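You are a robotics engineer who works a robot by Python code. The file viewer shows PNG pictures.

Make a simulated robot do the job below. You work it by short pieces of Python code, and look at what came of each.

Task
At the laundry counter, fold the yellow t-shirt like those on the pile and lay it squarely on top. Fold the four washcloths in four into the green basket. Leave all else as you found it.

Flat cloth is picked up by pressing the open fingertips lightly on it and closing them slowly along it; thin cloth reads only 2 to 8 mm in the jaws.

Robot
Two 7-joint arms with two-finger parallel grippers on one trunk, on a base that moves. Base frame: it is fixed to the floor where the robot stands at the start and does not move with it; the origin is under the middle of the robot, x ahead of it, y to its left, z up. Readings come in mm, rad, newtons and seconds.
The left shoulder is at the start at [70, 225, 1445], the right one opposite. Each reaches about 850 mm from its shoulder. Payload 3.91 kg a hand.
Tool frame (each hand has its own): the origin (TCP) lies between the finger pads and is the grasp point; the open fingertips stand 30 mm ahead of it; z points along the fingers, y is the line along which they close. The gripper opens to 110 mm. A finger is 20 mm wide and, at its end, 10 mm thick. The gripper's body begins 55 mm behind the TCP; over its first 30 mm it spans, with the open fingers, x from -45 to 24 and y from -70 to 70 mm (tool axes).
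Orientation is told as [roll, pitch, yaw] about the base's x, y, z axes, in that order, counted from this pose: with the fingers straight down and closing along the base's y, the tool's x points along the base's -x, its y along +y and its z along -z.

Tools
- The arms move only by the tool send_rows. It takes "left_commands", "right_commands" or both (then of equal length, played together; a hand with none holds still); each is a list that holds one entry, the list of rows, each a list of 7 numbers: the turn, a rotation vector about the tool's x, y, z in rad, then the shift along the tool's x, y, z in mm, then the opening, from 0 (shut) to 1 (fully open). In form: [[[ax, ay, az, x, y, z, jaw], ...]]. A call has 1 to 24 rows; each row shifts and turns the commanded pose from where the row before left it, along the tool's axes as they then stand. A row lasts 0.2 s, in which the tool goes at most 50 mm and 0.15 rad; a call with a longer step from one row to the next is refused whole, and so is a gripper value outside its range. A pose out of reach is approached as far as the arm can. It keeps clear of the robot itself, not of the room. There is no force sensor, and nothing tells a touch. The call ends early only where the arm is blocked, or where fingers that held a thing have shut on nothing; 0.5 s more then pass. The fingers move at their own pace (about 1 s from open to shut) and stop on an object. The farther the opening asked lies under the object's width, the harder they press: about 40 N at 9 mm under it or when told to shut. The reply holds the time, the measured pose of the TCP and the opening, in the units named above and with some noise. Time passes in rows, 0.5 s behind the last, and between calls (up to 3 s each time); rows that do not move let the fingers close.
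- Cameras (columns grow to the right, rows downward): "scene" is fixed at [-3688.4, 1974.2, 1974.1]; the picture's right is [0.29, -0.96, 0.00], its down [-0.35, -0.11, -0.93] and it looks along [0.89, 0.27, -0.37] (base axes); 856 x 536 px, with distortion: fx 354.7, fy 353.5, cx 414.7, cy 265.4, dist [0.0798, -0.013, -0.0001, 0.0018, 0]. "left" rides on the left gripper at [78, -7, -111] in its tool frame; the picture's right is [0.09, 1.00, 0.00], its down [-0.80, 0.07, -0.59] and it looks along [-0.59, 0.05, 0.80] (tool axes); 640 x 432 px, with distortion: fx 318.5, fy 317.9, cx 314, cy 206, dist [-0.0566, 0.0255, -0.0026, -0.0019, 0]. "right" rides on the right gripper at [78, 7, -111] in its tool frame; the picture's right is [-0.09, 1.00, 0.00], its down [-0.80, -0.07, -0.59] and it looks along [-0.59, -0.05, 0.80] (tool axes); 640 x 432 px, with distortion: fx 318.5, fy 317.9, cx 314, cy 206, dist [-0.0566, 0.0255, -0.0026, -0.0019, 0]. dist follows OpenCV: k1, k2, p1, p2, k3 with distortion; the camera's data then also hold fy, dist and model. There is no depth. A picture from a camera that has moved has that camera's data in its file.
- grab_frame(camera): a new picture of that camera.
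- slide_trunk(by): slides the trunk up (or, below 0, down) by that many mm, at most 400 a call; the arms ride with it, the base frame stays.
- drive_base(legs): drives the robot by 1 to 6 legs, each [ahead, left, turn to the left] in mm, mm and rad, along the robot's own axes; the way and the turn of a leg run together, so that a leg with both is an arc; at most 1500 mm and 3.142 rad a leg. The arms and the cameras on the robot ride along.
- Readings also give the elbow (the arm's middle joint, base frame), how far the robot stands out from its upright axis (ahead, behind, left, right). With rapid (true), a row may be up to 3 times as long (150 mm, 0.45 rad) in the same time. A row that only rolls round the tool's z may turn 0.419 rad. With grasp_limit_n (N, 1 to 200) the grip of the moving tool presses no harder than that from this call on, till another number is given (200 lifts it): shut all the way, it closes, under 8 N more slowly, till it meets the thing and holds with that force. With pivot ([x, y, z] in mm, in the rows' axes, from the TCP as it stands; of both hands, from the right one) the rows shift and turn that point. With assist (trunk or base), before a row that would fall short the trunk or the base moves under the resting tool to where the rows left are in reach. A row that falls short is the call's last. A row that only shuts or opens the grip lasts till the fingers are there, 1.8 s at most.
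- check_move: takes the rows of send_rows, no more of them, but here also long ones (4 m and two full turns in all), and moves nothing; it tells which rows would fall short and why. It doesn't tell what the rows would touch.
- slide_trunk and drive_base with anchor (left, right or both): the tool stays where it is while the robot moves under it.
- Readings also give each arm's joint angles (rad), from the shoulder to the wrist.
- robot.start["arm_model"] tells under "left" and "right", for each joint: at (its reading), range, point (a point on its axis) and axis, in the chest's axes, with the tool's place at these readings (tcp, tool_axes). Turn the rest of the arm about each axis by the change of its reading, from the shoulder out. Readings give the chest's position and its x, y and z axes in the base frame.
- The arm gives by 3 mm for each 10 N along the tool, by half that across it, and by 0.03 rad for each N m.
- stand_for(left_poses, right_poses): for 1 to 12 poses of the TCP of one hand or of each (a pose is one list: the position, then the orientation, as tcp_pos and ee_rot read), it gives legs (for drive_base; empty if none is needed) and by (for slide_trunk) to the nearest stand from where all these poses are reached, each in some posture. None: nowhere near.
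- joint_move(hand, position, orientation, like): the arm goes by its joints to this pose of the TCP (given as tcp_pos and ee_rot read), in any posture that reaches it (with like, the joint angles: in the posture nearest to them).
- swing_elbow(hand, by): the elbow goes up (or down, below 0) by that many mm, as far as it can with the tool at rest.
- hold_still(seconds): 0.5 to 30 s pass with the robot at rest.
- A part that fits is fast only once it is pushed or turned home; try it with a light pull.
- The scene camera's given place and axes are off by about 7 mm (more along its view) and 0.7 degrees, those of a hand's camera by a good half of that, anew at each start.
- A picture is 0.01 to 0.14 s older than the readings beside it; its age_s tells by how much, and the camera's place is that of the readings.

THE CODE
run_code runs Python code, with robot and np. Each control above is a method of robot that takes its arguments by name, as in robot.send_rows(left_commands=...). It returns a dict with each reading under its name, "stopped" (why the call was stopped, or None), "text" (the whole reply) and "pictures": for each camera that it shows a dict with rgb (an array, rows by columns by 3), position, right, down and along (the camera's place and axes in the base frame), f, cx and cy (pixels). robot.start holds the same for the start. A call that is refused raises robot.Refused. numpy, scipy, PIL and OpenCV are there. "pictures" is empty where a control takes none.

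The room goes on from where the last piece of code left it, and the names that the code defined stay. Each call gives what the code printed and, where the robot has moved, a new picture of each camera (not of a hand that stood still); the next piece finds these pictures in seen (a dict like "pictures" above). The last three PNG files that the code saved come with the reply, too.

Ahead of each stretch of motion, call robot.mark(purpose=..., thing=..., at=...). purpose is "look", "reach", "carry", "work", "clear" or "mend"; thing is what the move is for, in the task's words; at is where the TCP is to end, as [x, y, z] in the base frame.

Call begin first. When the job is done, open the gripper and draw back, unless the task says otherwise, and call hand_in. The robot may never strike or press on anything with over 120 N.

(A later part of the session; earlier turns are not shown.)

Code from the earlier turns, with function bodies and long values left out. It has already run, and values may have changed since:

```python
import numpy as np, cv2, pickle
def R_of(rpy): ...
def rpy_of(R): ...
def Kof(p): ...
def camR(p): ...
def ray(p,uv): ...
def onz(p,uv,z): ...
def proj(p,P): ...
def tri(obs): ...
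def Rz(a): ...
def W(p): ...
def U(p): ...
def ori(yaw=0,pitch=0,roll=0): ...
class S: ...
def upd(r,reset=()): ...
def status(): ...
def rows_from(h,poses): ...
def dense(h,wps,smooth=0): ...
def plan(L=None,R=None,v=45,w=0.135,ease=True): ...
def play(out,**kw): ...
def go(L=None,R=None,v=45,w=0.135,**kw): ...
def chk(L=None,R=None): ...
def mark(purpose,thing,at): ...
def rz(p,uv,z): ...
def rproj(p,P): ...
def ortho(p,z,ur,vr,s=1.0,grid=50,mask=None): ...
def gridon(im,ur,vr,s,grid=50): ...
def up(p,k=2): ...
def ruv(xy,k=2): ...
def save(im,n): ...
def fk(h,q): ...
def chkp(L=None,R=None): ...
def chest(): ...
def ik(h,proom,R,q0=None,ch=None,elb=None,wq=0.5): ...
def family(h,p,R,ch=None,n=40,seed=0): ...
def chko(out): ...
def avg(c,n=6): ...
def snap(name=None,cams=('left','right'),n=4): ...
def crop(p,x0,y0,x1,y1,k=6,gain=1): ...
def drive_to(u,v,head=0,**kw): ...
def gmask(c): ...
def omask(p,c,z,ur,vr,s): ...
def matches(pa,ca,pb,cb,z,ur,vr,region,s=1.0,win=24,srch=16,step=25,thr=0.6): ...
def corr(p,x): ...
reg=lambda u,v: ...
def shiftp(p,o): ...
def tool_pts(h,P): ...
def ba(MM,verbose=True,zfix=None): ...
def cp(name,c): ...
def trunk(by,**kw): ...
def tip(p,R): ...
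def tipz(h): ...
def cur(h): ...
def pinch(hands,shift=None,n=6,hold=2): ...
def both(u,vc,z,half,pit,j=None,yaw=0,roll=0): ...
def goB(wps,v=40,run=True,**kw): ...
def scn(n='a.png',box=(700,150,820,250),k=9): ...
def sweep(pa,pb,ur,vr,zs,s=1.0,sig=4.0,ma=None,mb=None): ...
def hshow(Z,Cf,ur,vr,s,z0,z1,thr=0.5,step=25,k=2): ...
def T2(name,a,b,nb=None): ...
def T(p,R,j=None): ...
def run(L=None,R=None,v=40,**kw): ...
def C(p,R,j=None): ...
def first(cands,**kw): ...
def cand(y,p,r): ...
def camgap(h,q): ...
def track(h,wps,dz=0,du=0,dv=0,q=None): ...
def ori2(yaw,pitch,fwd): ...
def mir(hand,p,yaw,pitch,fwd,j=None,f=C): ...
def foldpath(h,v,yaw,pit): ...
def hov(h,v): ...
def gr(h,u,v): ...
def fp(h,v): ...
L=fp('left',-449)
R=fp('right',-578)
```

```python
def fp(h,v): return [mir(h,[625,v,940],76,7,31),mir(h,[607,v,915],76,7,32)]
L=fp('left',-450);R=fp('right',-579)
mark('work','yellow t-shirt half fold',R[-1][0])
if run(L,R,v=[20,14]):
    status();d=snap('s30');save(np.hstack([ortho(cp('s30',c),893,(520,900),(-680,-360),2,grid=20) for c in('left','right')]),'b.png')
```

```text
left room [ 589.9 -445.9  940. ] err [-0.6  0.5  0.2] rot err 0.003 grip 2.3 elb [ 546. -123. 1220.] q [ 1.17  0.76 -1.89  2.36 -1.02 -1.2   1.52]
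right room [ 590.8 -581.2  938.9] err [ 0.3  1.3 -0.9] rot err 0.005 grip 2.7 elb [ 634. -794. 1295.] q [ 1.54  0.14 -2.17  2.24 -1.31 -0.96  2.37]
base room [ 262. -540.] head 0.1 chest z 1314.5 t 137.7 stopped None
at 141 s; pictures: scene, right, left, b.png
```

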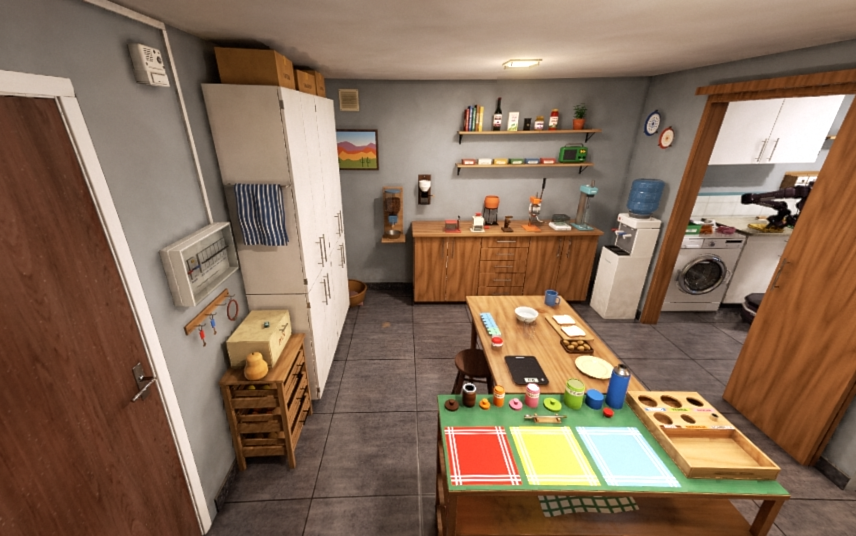

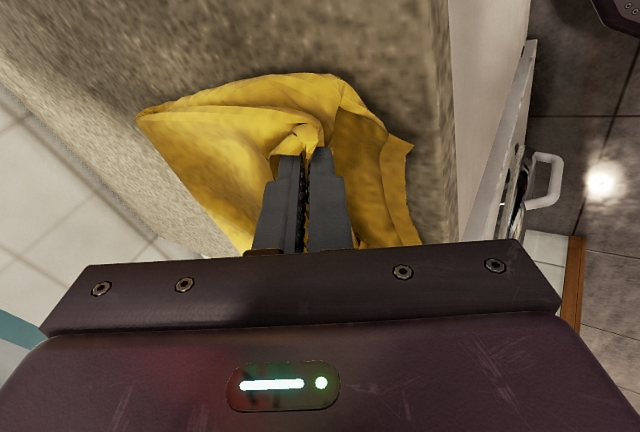

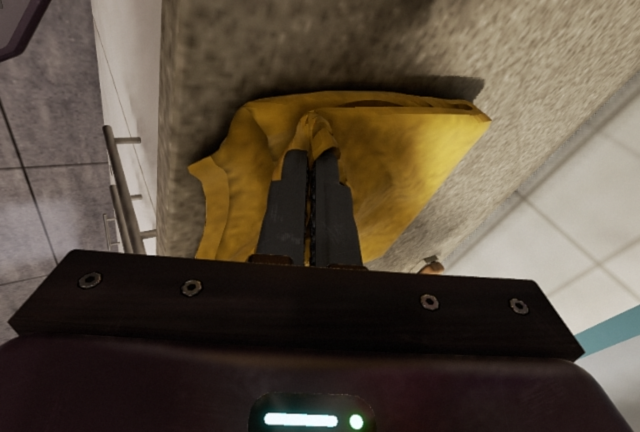

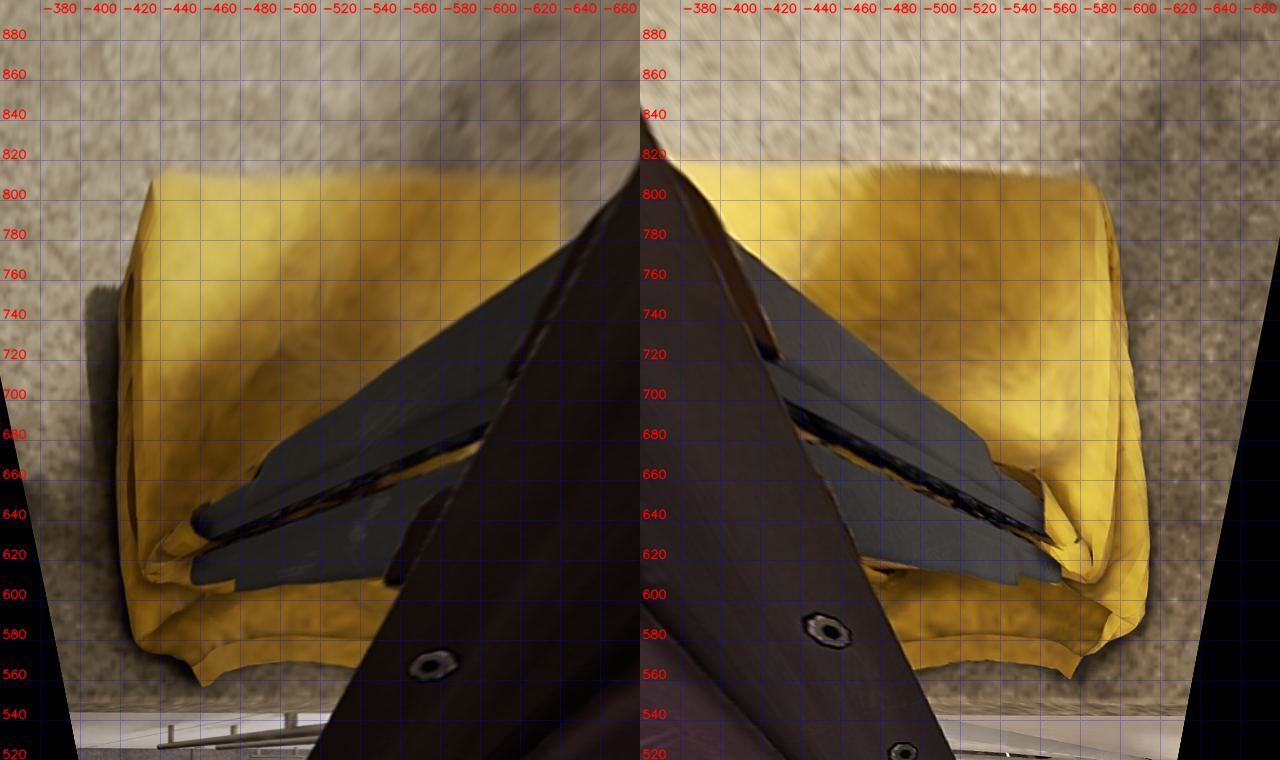

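```python
def fp(h,v): return [mir(h,[604,v,910],76,7,32,0.0),mir(h,[590,v,908],76,7,30,0.32),mir(h,[584,v,912],76,7,28,0.36),mir(h,[600,v+(8 if h=='left' else -8),950],76,7,18,0.4)]
L=fp('left',-450);R=fp('right',-579)
mark('clear','yellow t-shirt hem',R[-1][0]+[0,0,130])
if run(L,R,v=[10,4,6,20]):
    trunk(130);status();d=snap('s31');save(np.hstack([ortho(cp('s31',c),900,(520,900),(-680,-360),2,grid=20) for c in('left','right')]),'b.png')
```

```text
left room [ 590.  -437.9 1107.8] err [0. 0. 0.] rot err 0.0 grip 42.5 elb [ 556. -123. 1377.] q [ 1.29  0.76 -1.68  2.41 -1.39 -0.72  1.8 ]
right room [ 590.3 -589.6 1106.5] err [0. 0. 0.] rot err 0.0 grip 42.3 elb [ 621. -861. 1463.] q [ 1.67  0.38 -2.02  2.33 -1.2  -0.57  2.11]
base room [ 262. -540.] head 0.1 chest z 1443.2 t 146.2 stopped None
at 146 s; pictures: scene, right, left, b.png
```

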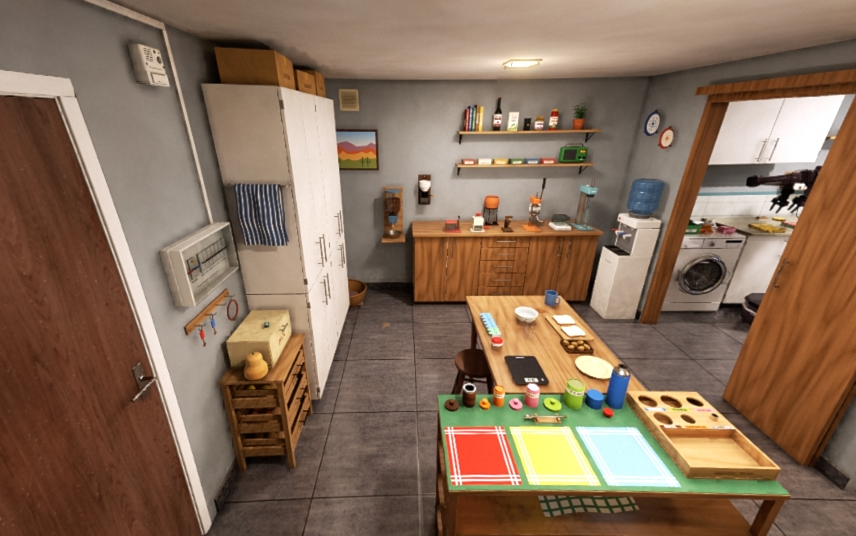

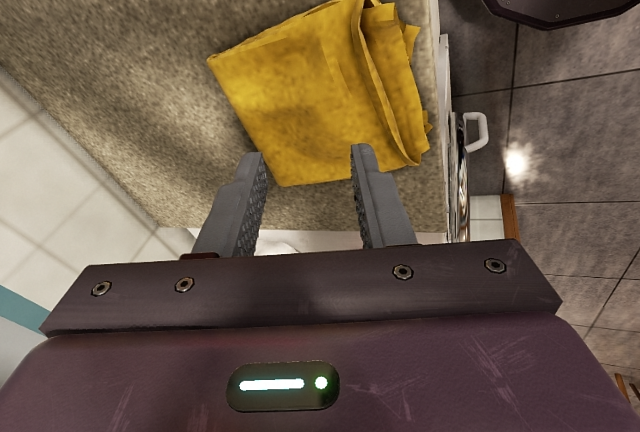

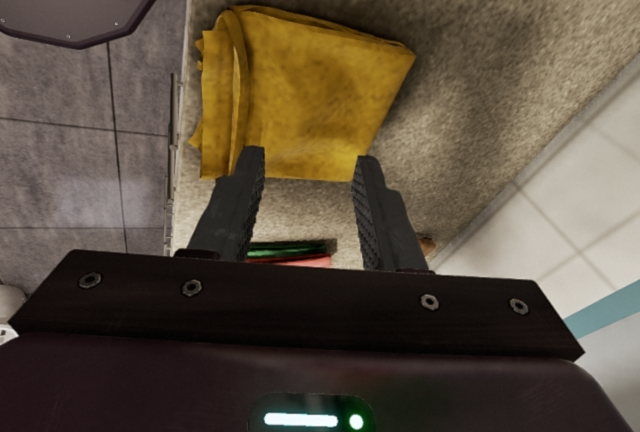

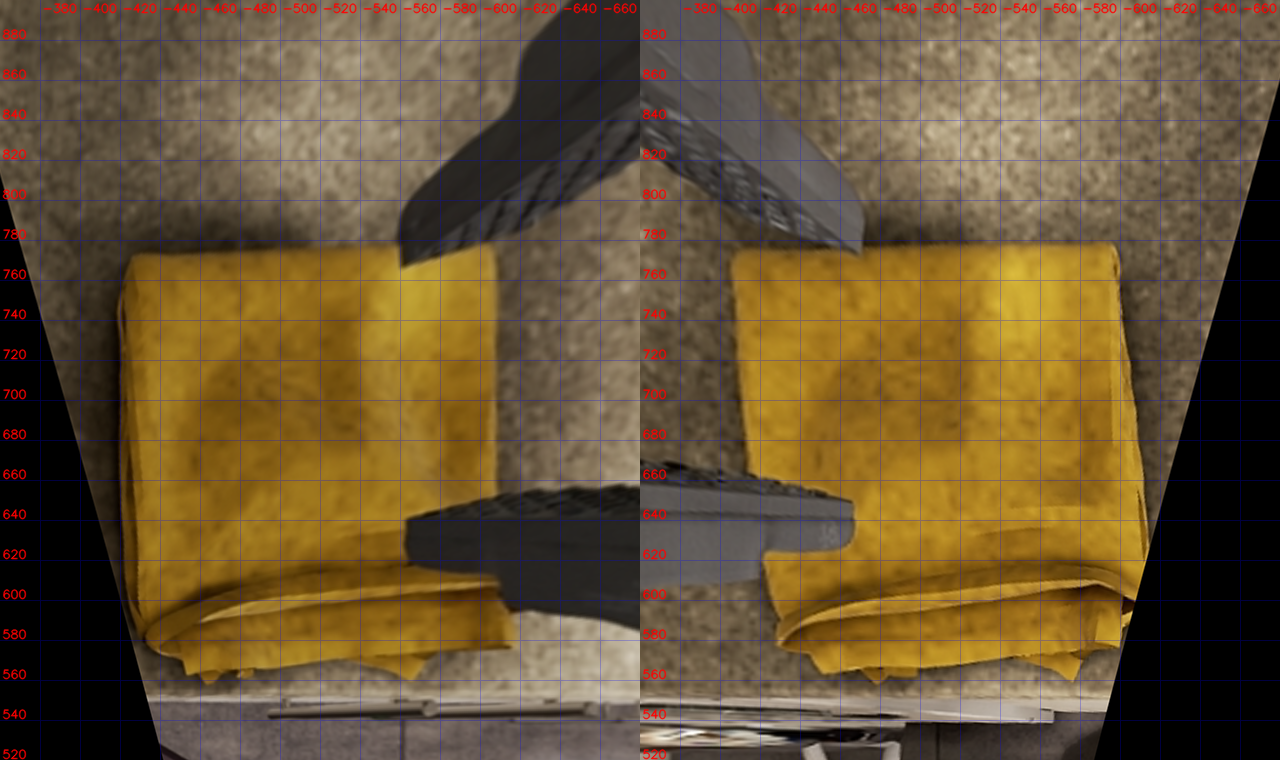

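```python
def tp(h,u,v,yaw,pit): return [mir(h,[u-10,v,950],yaw,pit,0,0.42,T),mir(h,[u,v,912],yaw,pit,-3,0.42,T),mir(h,[u,v,883],yaw,pit,-3,0.42,T)]
def lay(h,v,yaw): return [mir(h,[735,v,930],yaw,12,2),mir(h,[760,v,1125],yaw,10,25),mir(h,[850,v,1150],yaw,8,32),mir(h,[800,v,1090],yaw,8,30),mir(h,[640,v,935],yaw,8,20)]
for yaw,pit in((85,14),(88,10),(80,14)):
    print(yaw,pit,chko(plan(tp('left',755,-438,yaw,pit)+lay('left',-440,yaw),tp('right',759,-582,yaw,pit)+lay('right',-580,yaw),v=45))[:500])
```

```text
85 14 every row is in reach
88 10 every row is in reach
80 14 every row is in reach
at 146 s; pictures: scene
```

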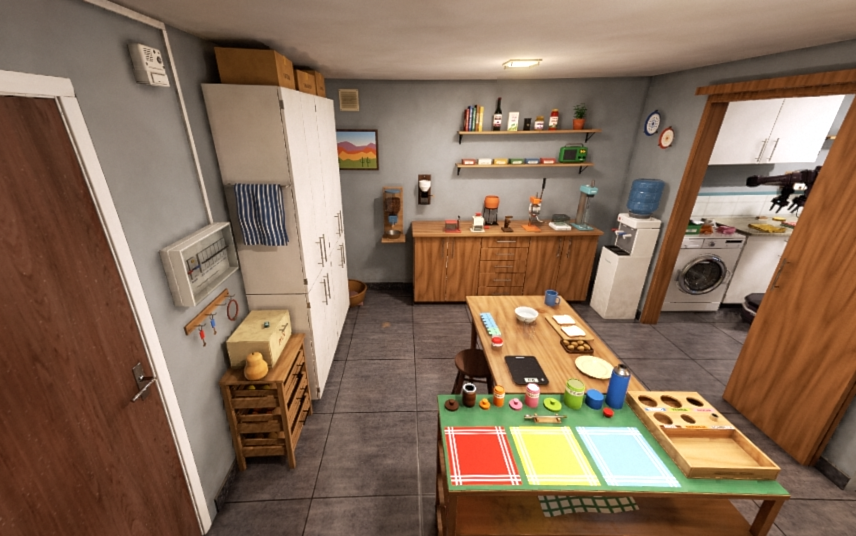

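```python
mark('reach','yellow t-shirt folded',[759,-586,914])
if run(tp('left',755,-438,86,13),tp('right',759,-582,86,13),v=[45,25,10]):
    status();print([round(tipz(h),1) for h in('left','right')]);d=snap('s32',n=1);save(np.hstack([crop(d[c],300,380,1000,860,2) for c in('left','right')]),'a.png')
```

```text
left room [ 756.1 -440.5  917.8] err [-0.8  0.5  3.4] rot err 0.003 grip 45.5 elb [ 588. -207. 1323.] q [ 1.13  0.44 -1.8   1.19 -0.91 -0.03  0.8 ]
right room [ 760.7 -579.5  916.9] err [-0.2 -0.5  2.5] rot err 0.004 grip 45.3 elb [ 619. -810. 1354.] q [ 1.3   0.2  -2.13  1.12 -0.73  0.15  1.09]
base room [ 262. -540.] head 0.1 chest z 1445.3 t 148.6 stopped None
[np.float64(886.4), np.float64(885.5)]
at 149 s; pictures: scene, right, left, a.png
```

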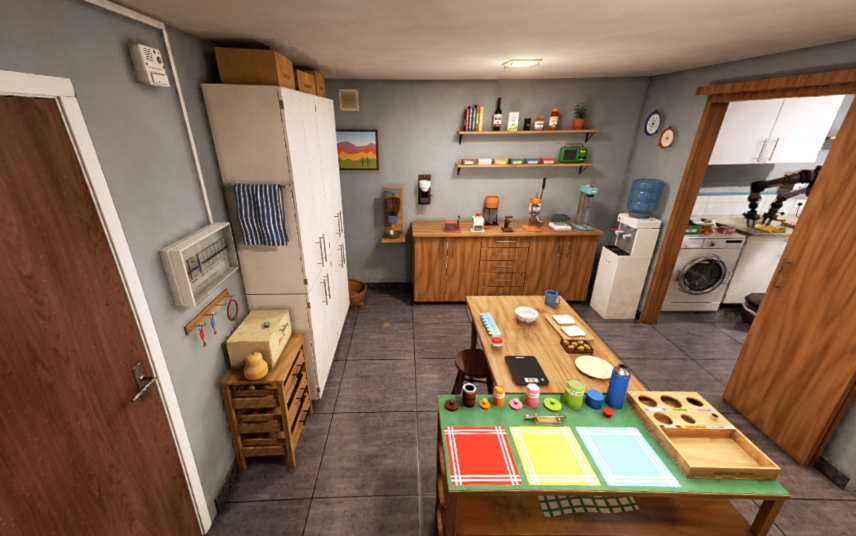

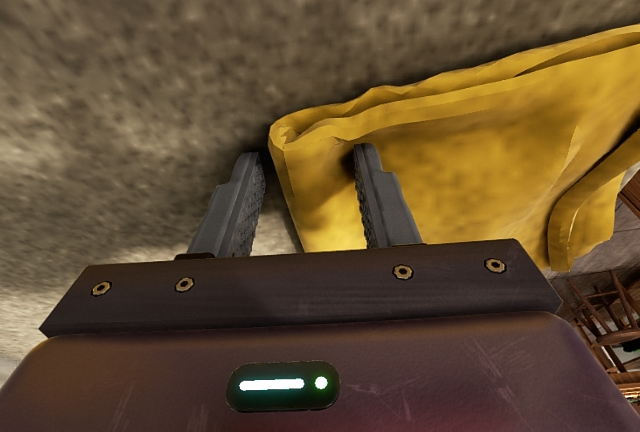

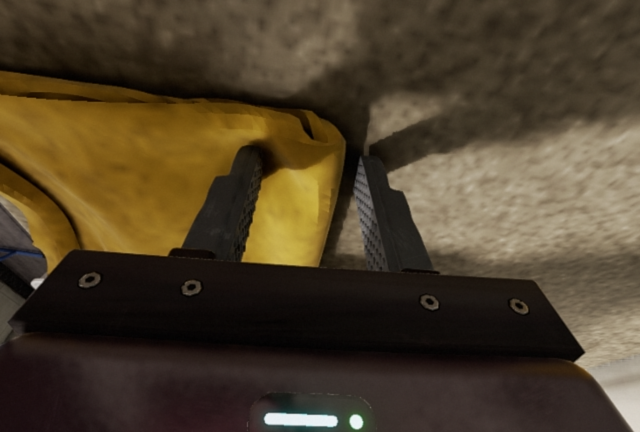

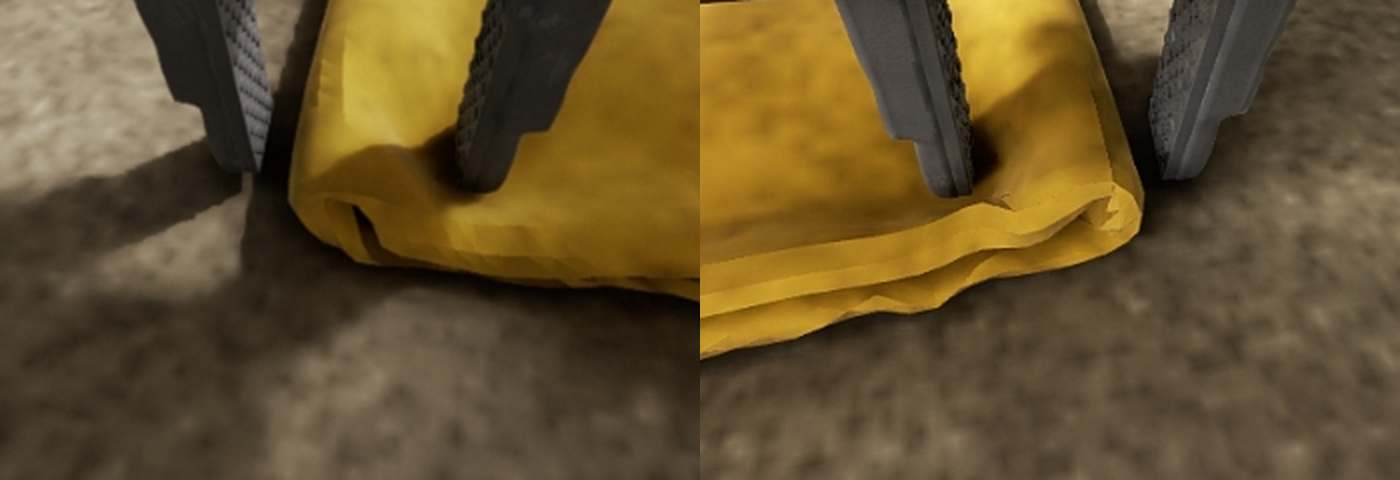

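```python
pinch(('left','right'),{'left':[-17,0,1],'right':[-17,0,1]},n=6);status()
if min(S.last['left_grip_width'],S.last['right_grip_width'])>1.2:
    def lf(h,v): return [mir(h,[735,v,910],86,13,-3),mir(h,[715,v,990],86,12,0),mir(h,[715,v,1070],86,11,8),mir(h,[740,v,1145],86,10,14)]
    L=lf('left',-440);R=lf('right',-580)
    mark('carry','yellow t-shirt folded',R[-1][0])
    if run(L,R,v=[10,25,25,25]):
        status();d=snap('s33');scn('a.png')
```

```text
left room [ 741.5 -441.7  918.9] err [ 1.6 -0.7  3.5] rot err 0.008 grip 8.4 elb [ 582. -195. 1322.] q [ 1.12  0.48 -1.79  1.27 -0.9  -0.06  0.82]
right room [ 744.7 -579.3  918. ] err [ 0.8 -0.3  2.6] rot err 0.006 grip 7.4 elb [ 617. -822. 1355.] q [ 1.3   0.24 -2.12  1.21 -0.73  0.09  1.11]
base room [ 263. -540.] head 0.1 chest z 1445.0 t 150.3 stopped None
left room [ 731.6 -436.8 1173.8] err [-0.9 -2.   0.2] rot err 0.009 grip 7.6 elb [ 564. -121. 1441.] q [ 1.57  0.78 -1.61  2.02 -1.27 -0.2   1.26]
right room [ 732.6 -583.8 1173.9] err [0.1 1.4 0.3] rot err 0.009 grip 7.2 elb [ 598. -899. 1507.] q [ 1.83  0.52 -1.92  1.96 -1.07 -0.09  1.47]
base room [ 262. -540.] head 0.1 chest z 1443.2 t 153.9 stopped None
at 159 s; pictures: scene, right, left, a.png
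```

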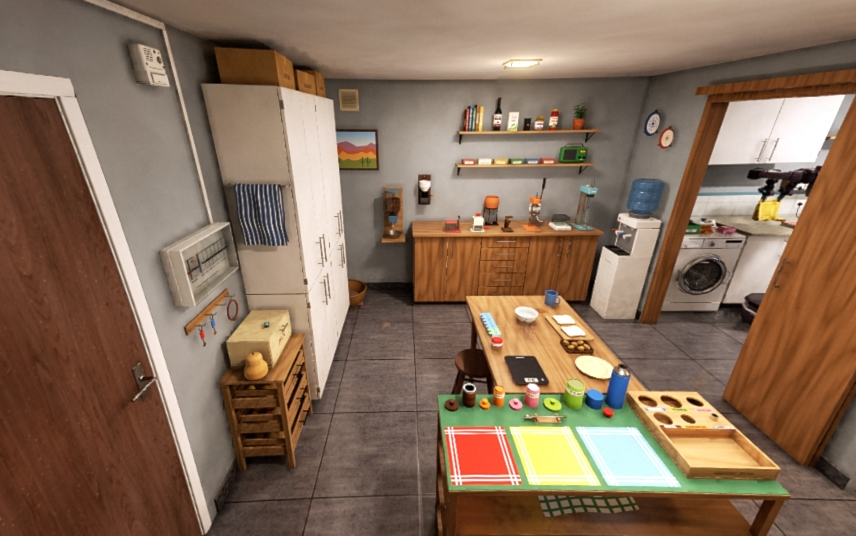

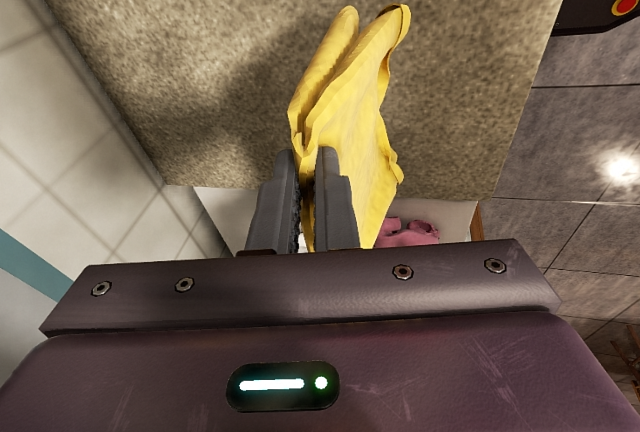

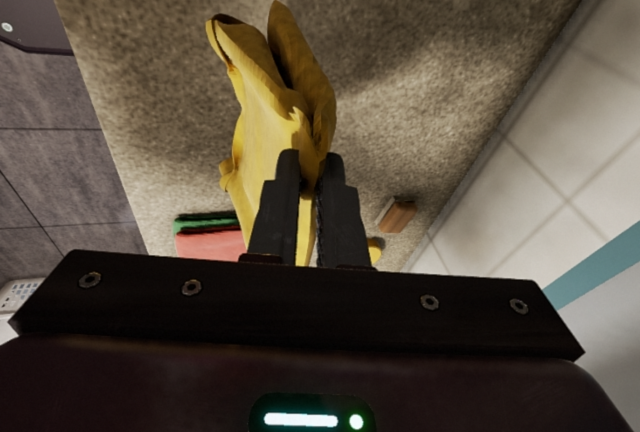

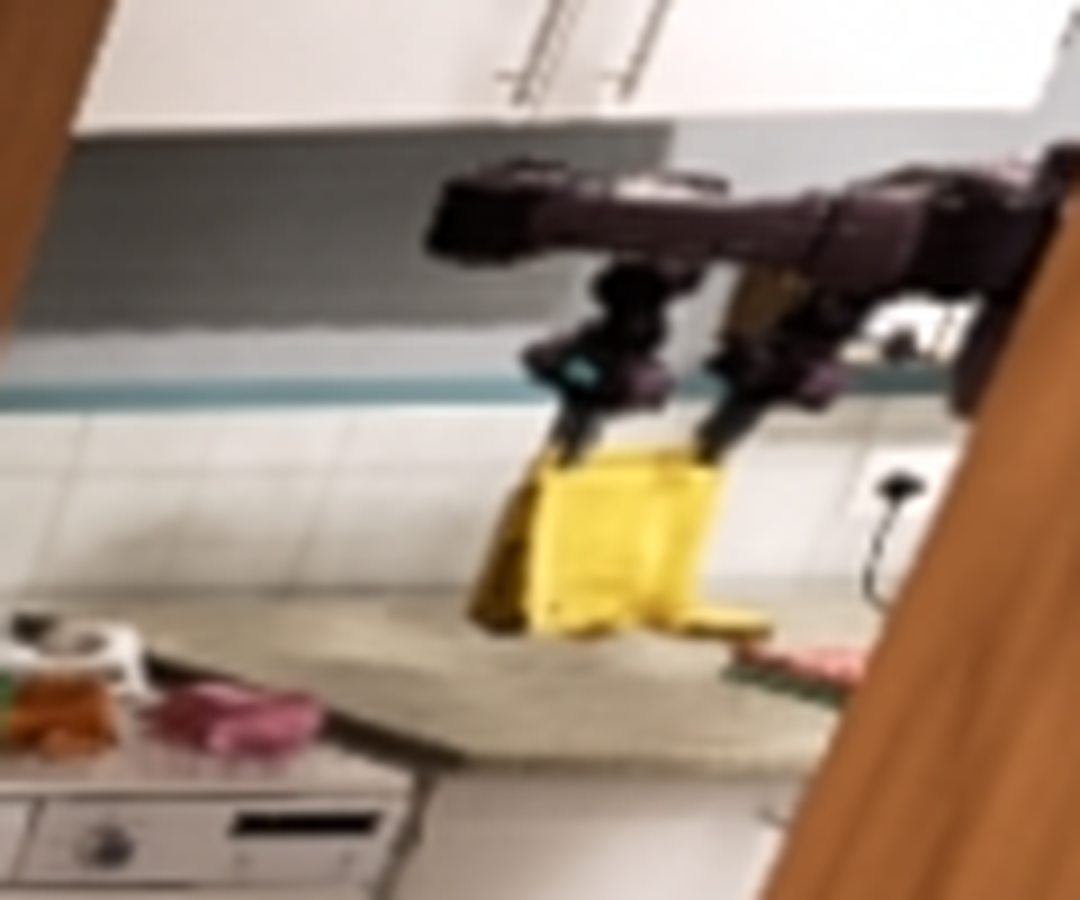

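```python
mark('carry','yellow t-shirt folded',[732,-932,1174])
drive_to(263,-890);status()
d=snap('s34');save(np.hstack([ortho(cp('s34',c),910,(560,900),(-1010,-710),2.2,grid=20) for c in('left','right')]),'b.png')
```

```text
left room [ 731.7 -783.2 1174.1] err [0. 0. 0.] rot err 0.0 grip 7.6 elb [ 564. -469. 1442.] q [ 1.57  0.78 -1.61  2.02 -1.27 -0.2   1.26]
right room [ 732.6 -930.4 1173.9] err [0. 0. 0.] rot err 0.0 grip 7.2 elb [  597. -1247.  1507.] q [ 1.83  0.52 -1.92  1.96 -1.07 -0.09  1.47]
base room [ 267. -892.] head 0.2 chest z 1443.2 t 161.7 stopped None
at 163 s; pictures: scene, right, left, b.png
```

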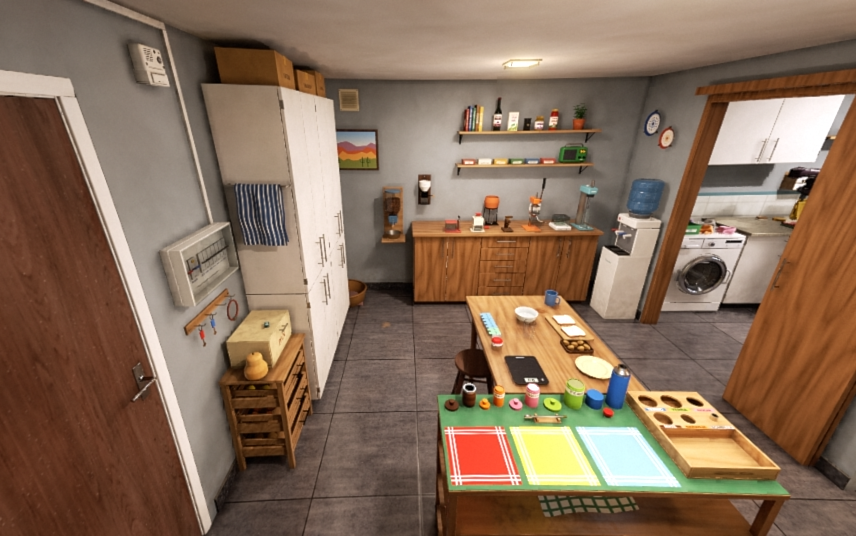

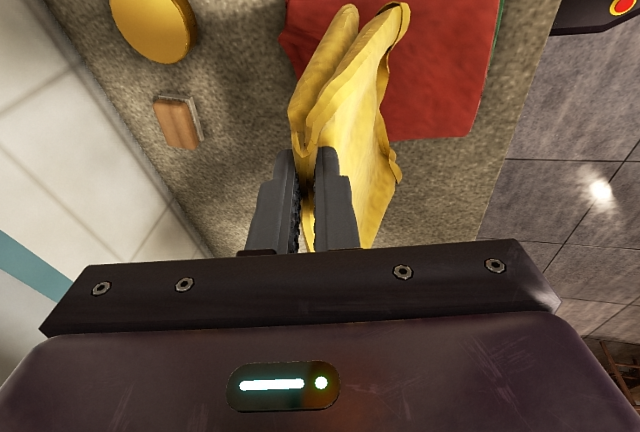

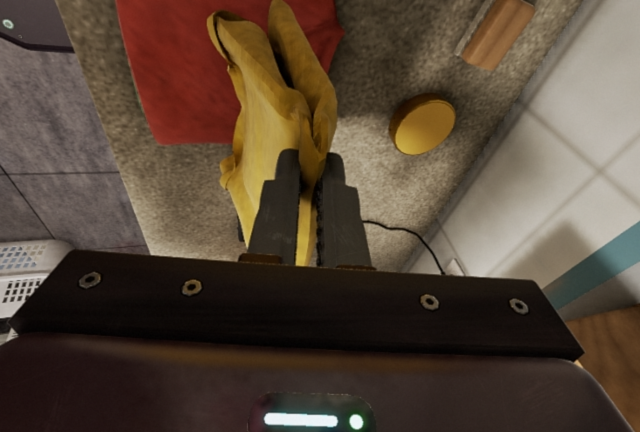

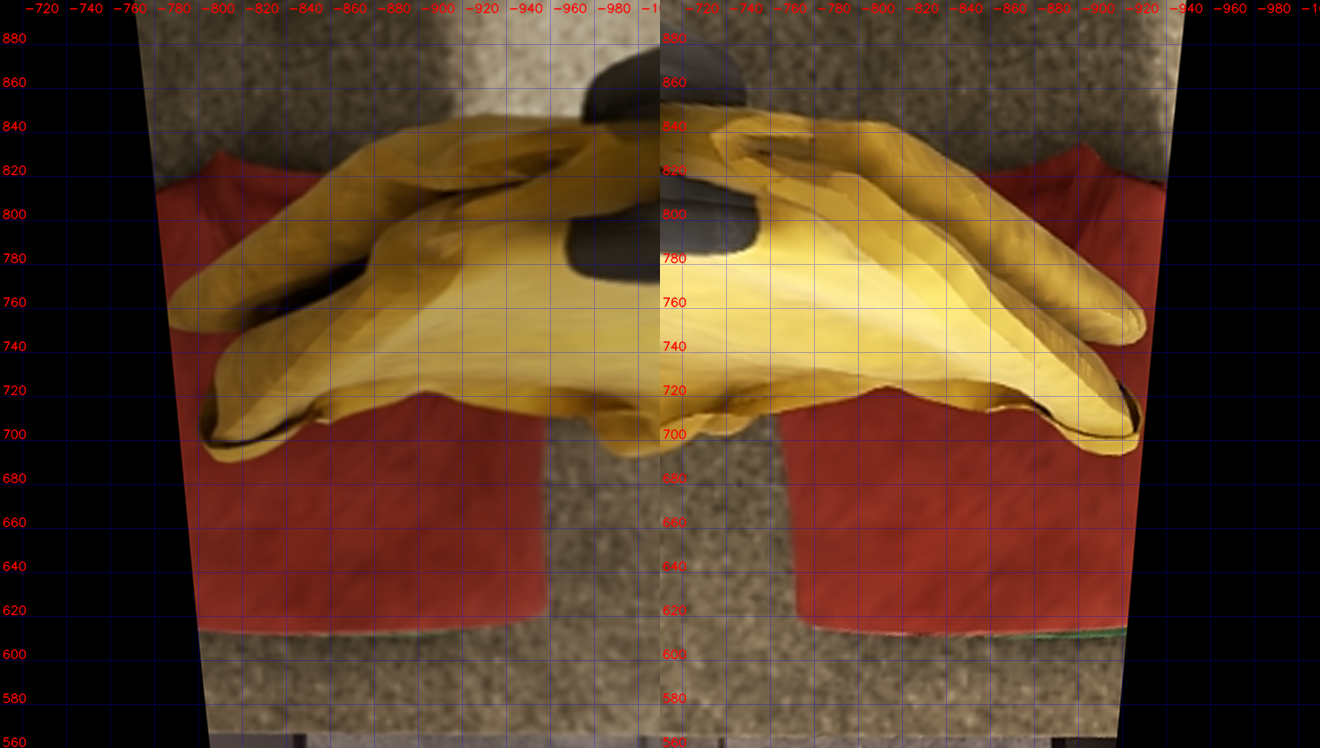

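```python
def ly(h,v): return [mir(h,[840,v,1135],86,10,22),mir(h,[862,v,1090],86,10,26),mir(h,[800,v,1072],86,10,26),mir(h,[745,v-1,1047],86,10,26),mir(h,[700,v-2,1008],86,10,26),mir(h,[668,v-3,965],86,10,26)]
L=ly('left',-790);R=ly('right',-930)
mark('carry','yellow t-shirt folded',[635,-936,955])
if run(L,R,v=[30,20,20,20,20,20]):
    status();d=snap('s35');save(np.hstack([ortho(cp('s35',c),920,(560,900),(-1010,-710),2.2,grid=20) for c in('left','right')]),'b.png')
```

```text
left room [ 653.5 -792.   991.7] err [-1.2 -4.2  0.3] rot err 0.003 grip 7.5 elb [ 537. -462. 1351.] q [ 1.18  0.8  -2.    2.05 -0.48 -0.84  0.82]
right room [ 654.2 -939.2  992.2] err [-0.6 -1.   0.8] rot err 0.005 grip 7.1 elb [  603. -1239.  1385.] q [ 1.4   0.48 -2.21  1.98 -0.59 -0.81  1.24]
base room [ 267. -892.] head 0.2 chest z 1442.4 t 167.2 stopped None
at 167 s; pictures: scene, right, left, b.png
```

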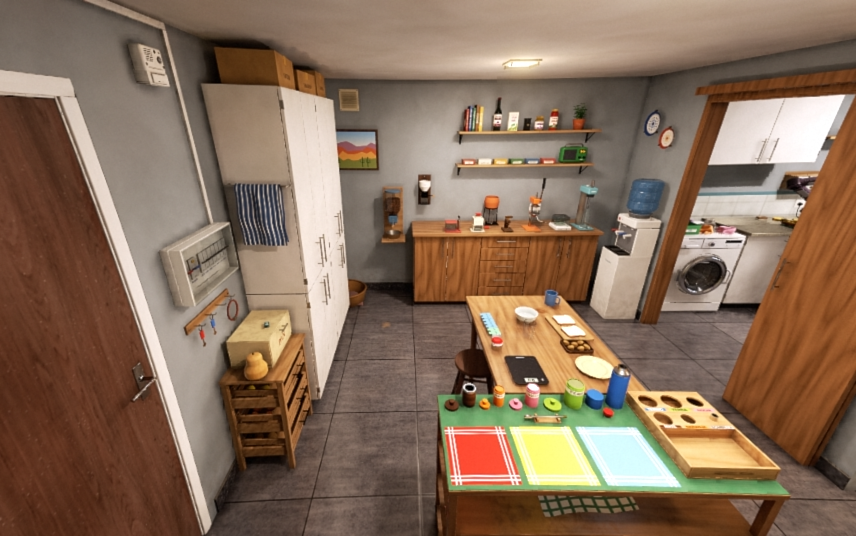

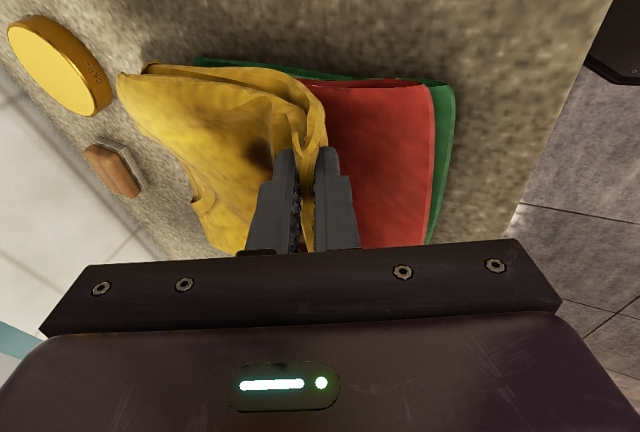

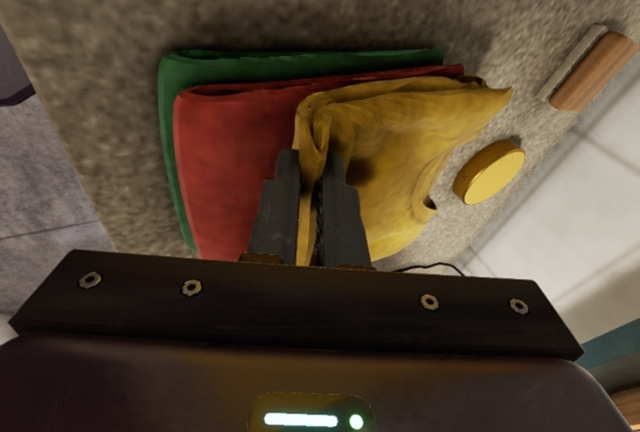

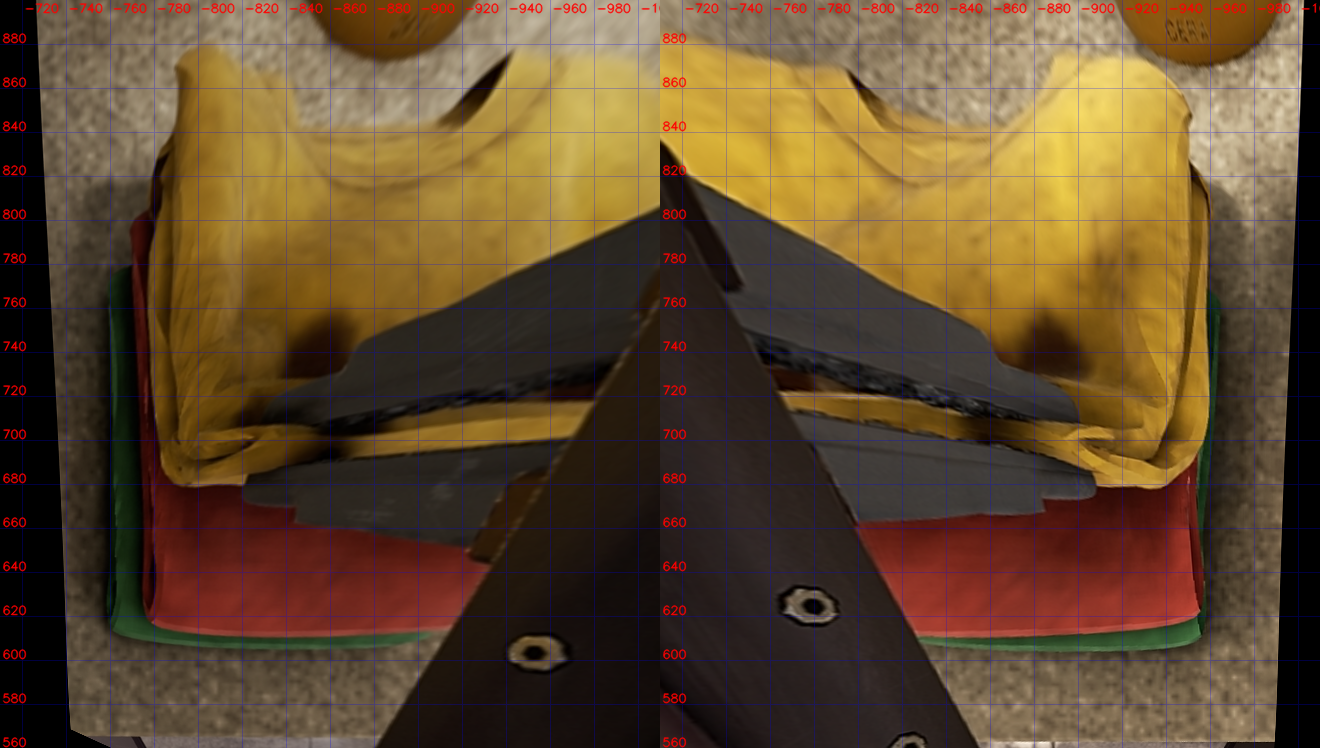

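```python
def ly(h,v): return [mir(h,[648,v,942],86,10,24),mir(h,[636,v,928],86,10,20)]
L=ly('left',-791);R=ly('right',-932)
mark('carry','yellow t-shirt folded',R[-1][0])
if run(L,R,v=[15,10]):
    status();d=snap('s36');save(np.hstack([ortho(cp('s36',c),925,(560,900),(-1010,-710),2.2,grid=20) for c in('left','right')]),'b.png');save(np.vstack([crop(d[c],200,340,1100,860,2,1.3) for c in('left','right')]),'a.png')
```

```text
left room [ 628.  -790.6  960.2] err [ 2.5 -4.8  4.6] rot err 0.014 grip 8.2 elb [ 536. -468. 1337.] q [ 1.12  0.78 -2.01  2.   -0.49 -0.8   0.83]
right room [ 628.  -937.2  960.2] err [ 2.4 -0.   4.6] rot err 0.019 grip 7.7 elb [  593. -1243.  1356.] q [ 1.29  0.49 -2.18  1.93 -0.56 -0.78  1.18]
base room [ 267. -892.] head 0.2 chest z 1443.3 t 168.4 stopped None
at 169 s; pictures: scene, right, left, b.png, a.png
```

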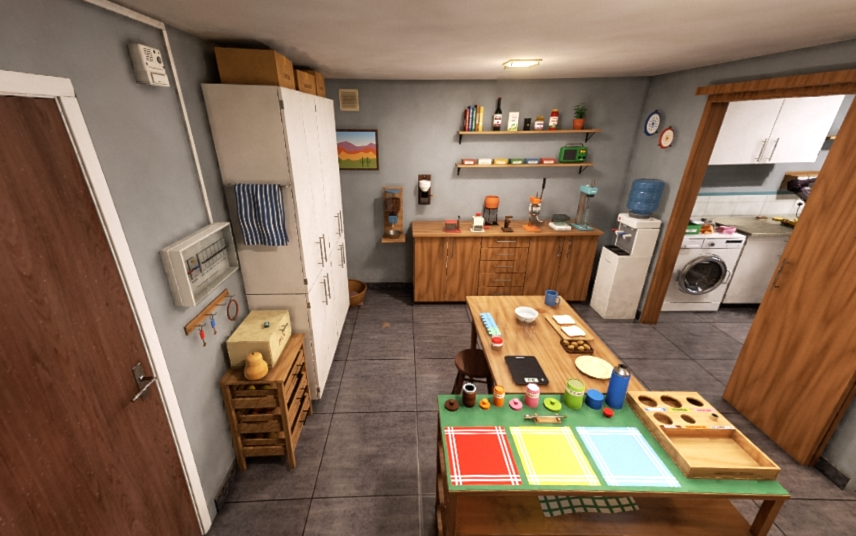

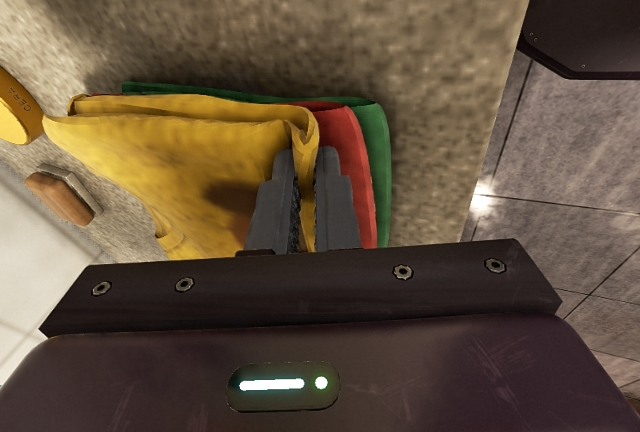

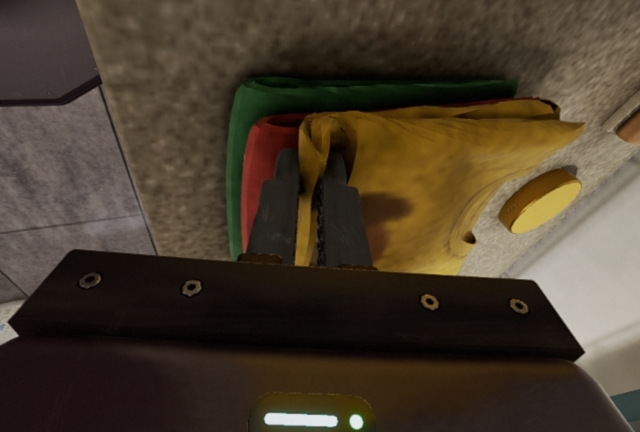

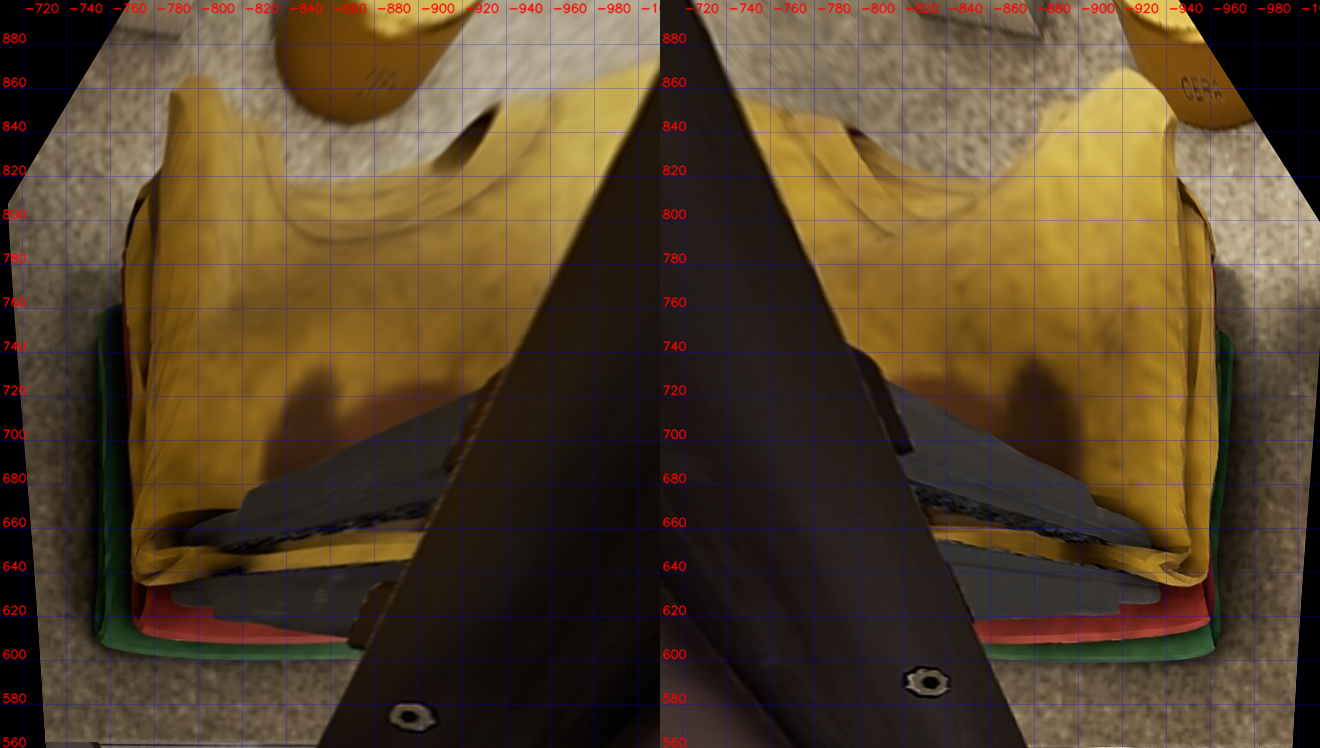

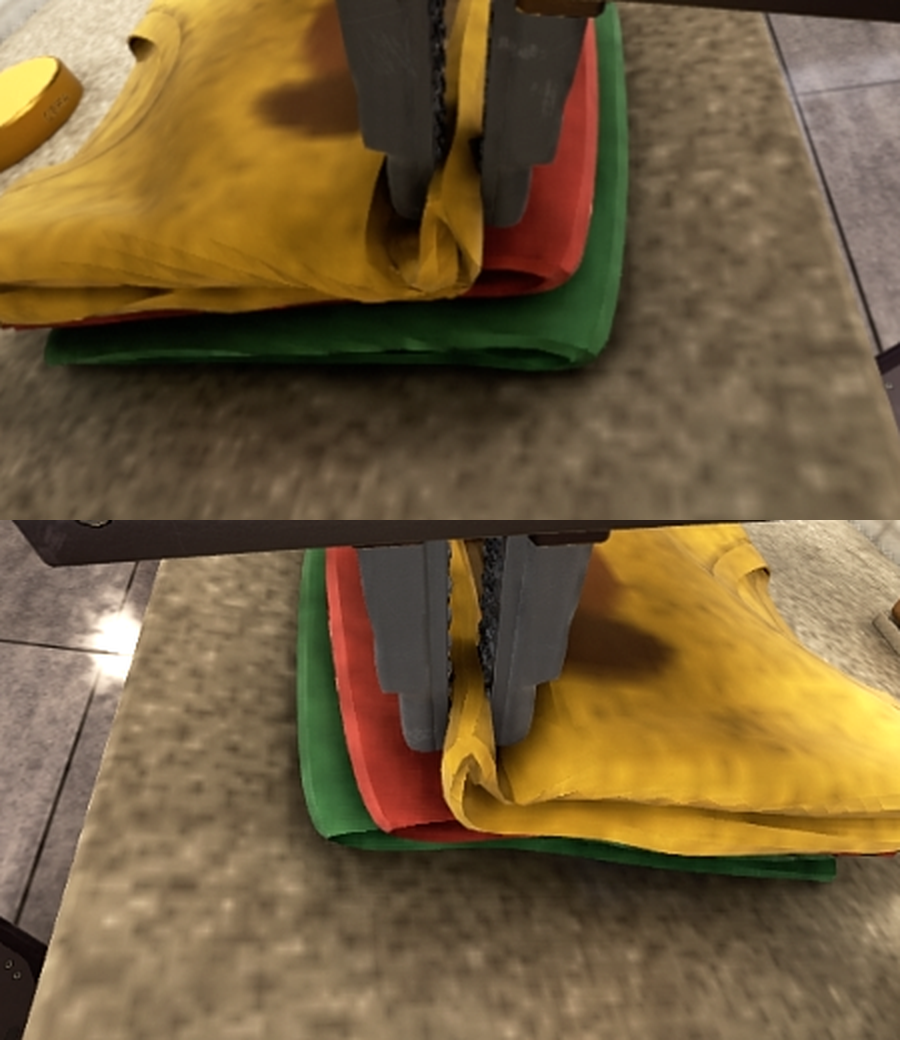

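```python
def ly(h,v,s): return [mir(h,[634,v,936],86,10,20,0.0),mir(h,[620,v,938],86,10,20,0.33),mir(h,[616,v,944],86,10,18,0.4),mir(h,[630,v+s*5,985],86,10,12,0.5),mir(h,[690,v+s*40,1090],86,8,4,0.8)]
L=ly('left',-793,1);R=ly('right',-932,-1)
mark('clear','yellow t-shirt folded',R[-1][0])
if run(L,R,v=[10,4,6,20,40]):
    status();d=snap('s37');save(np.hstack([ortho(cp('s37',c),935,(560,900),(-1010,-710),2.2,grid=20) for c in('left','right')]),'b.png')
    ur,vr=(580,870),(-990,-740)
    Z,Cf=sweep(cp('s37','left'),cp('s37','right'),ur,vr,np.arange(876,975,1.0),s=1.0,sig=6)
    save(hshow(Z,Cf,ur,vr,1.0,880,960,step=15,k=3),'a.png')
```

```text
left room [ 687.1 -750.5 1119.3] err [-0.5 -1.7 -0.3] rot err 0.006 grip 87.7 elb [ 550. -456. 1420.] q [ 1.47  0.84 -1.66  2.02 -1.29 -0.15  1.22]
right room [ 687.  -978.4 1120. ] err [-0.6 -2.2  0.4] rot err 0.006 grip 88.3 elb [  585. -1281.  1456.] q [ 1.64  0.65 -1.87  2.   -1.16 -0.1   1.39]
base room [ 267. -892.] head 0.2 chest z 1442.6 t 172.6 stopped None
at 173 s; pictures: scene, right, left, b.png, a.png
```

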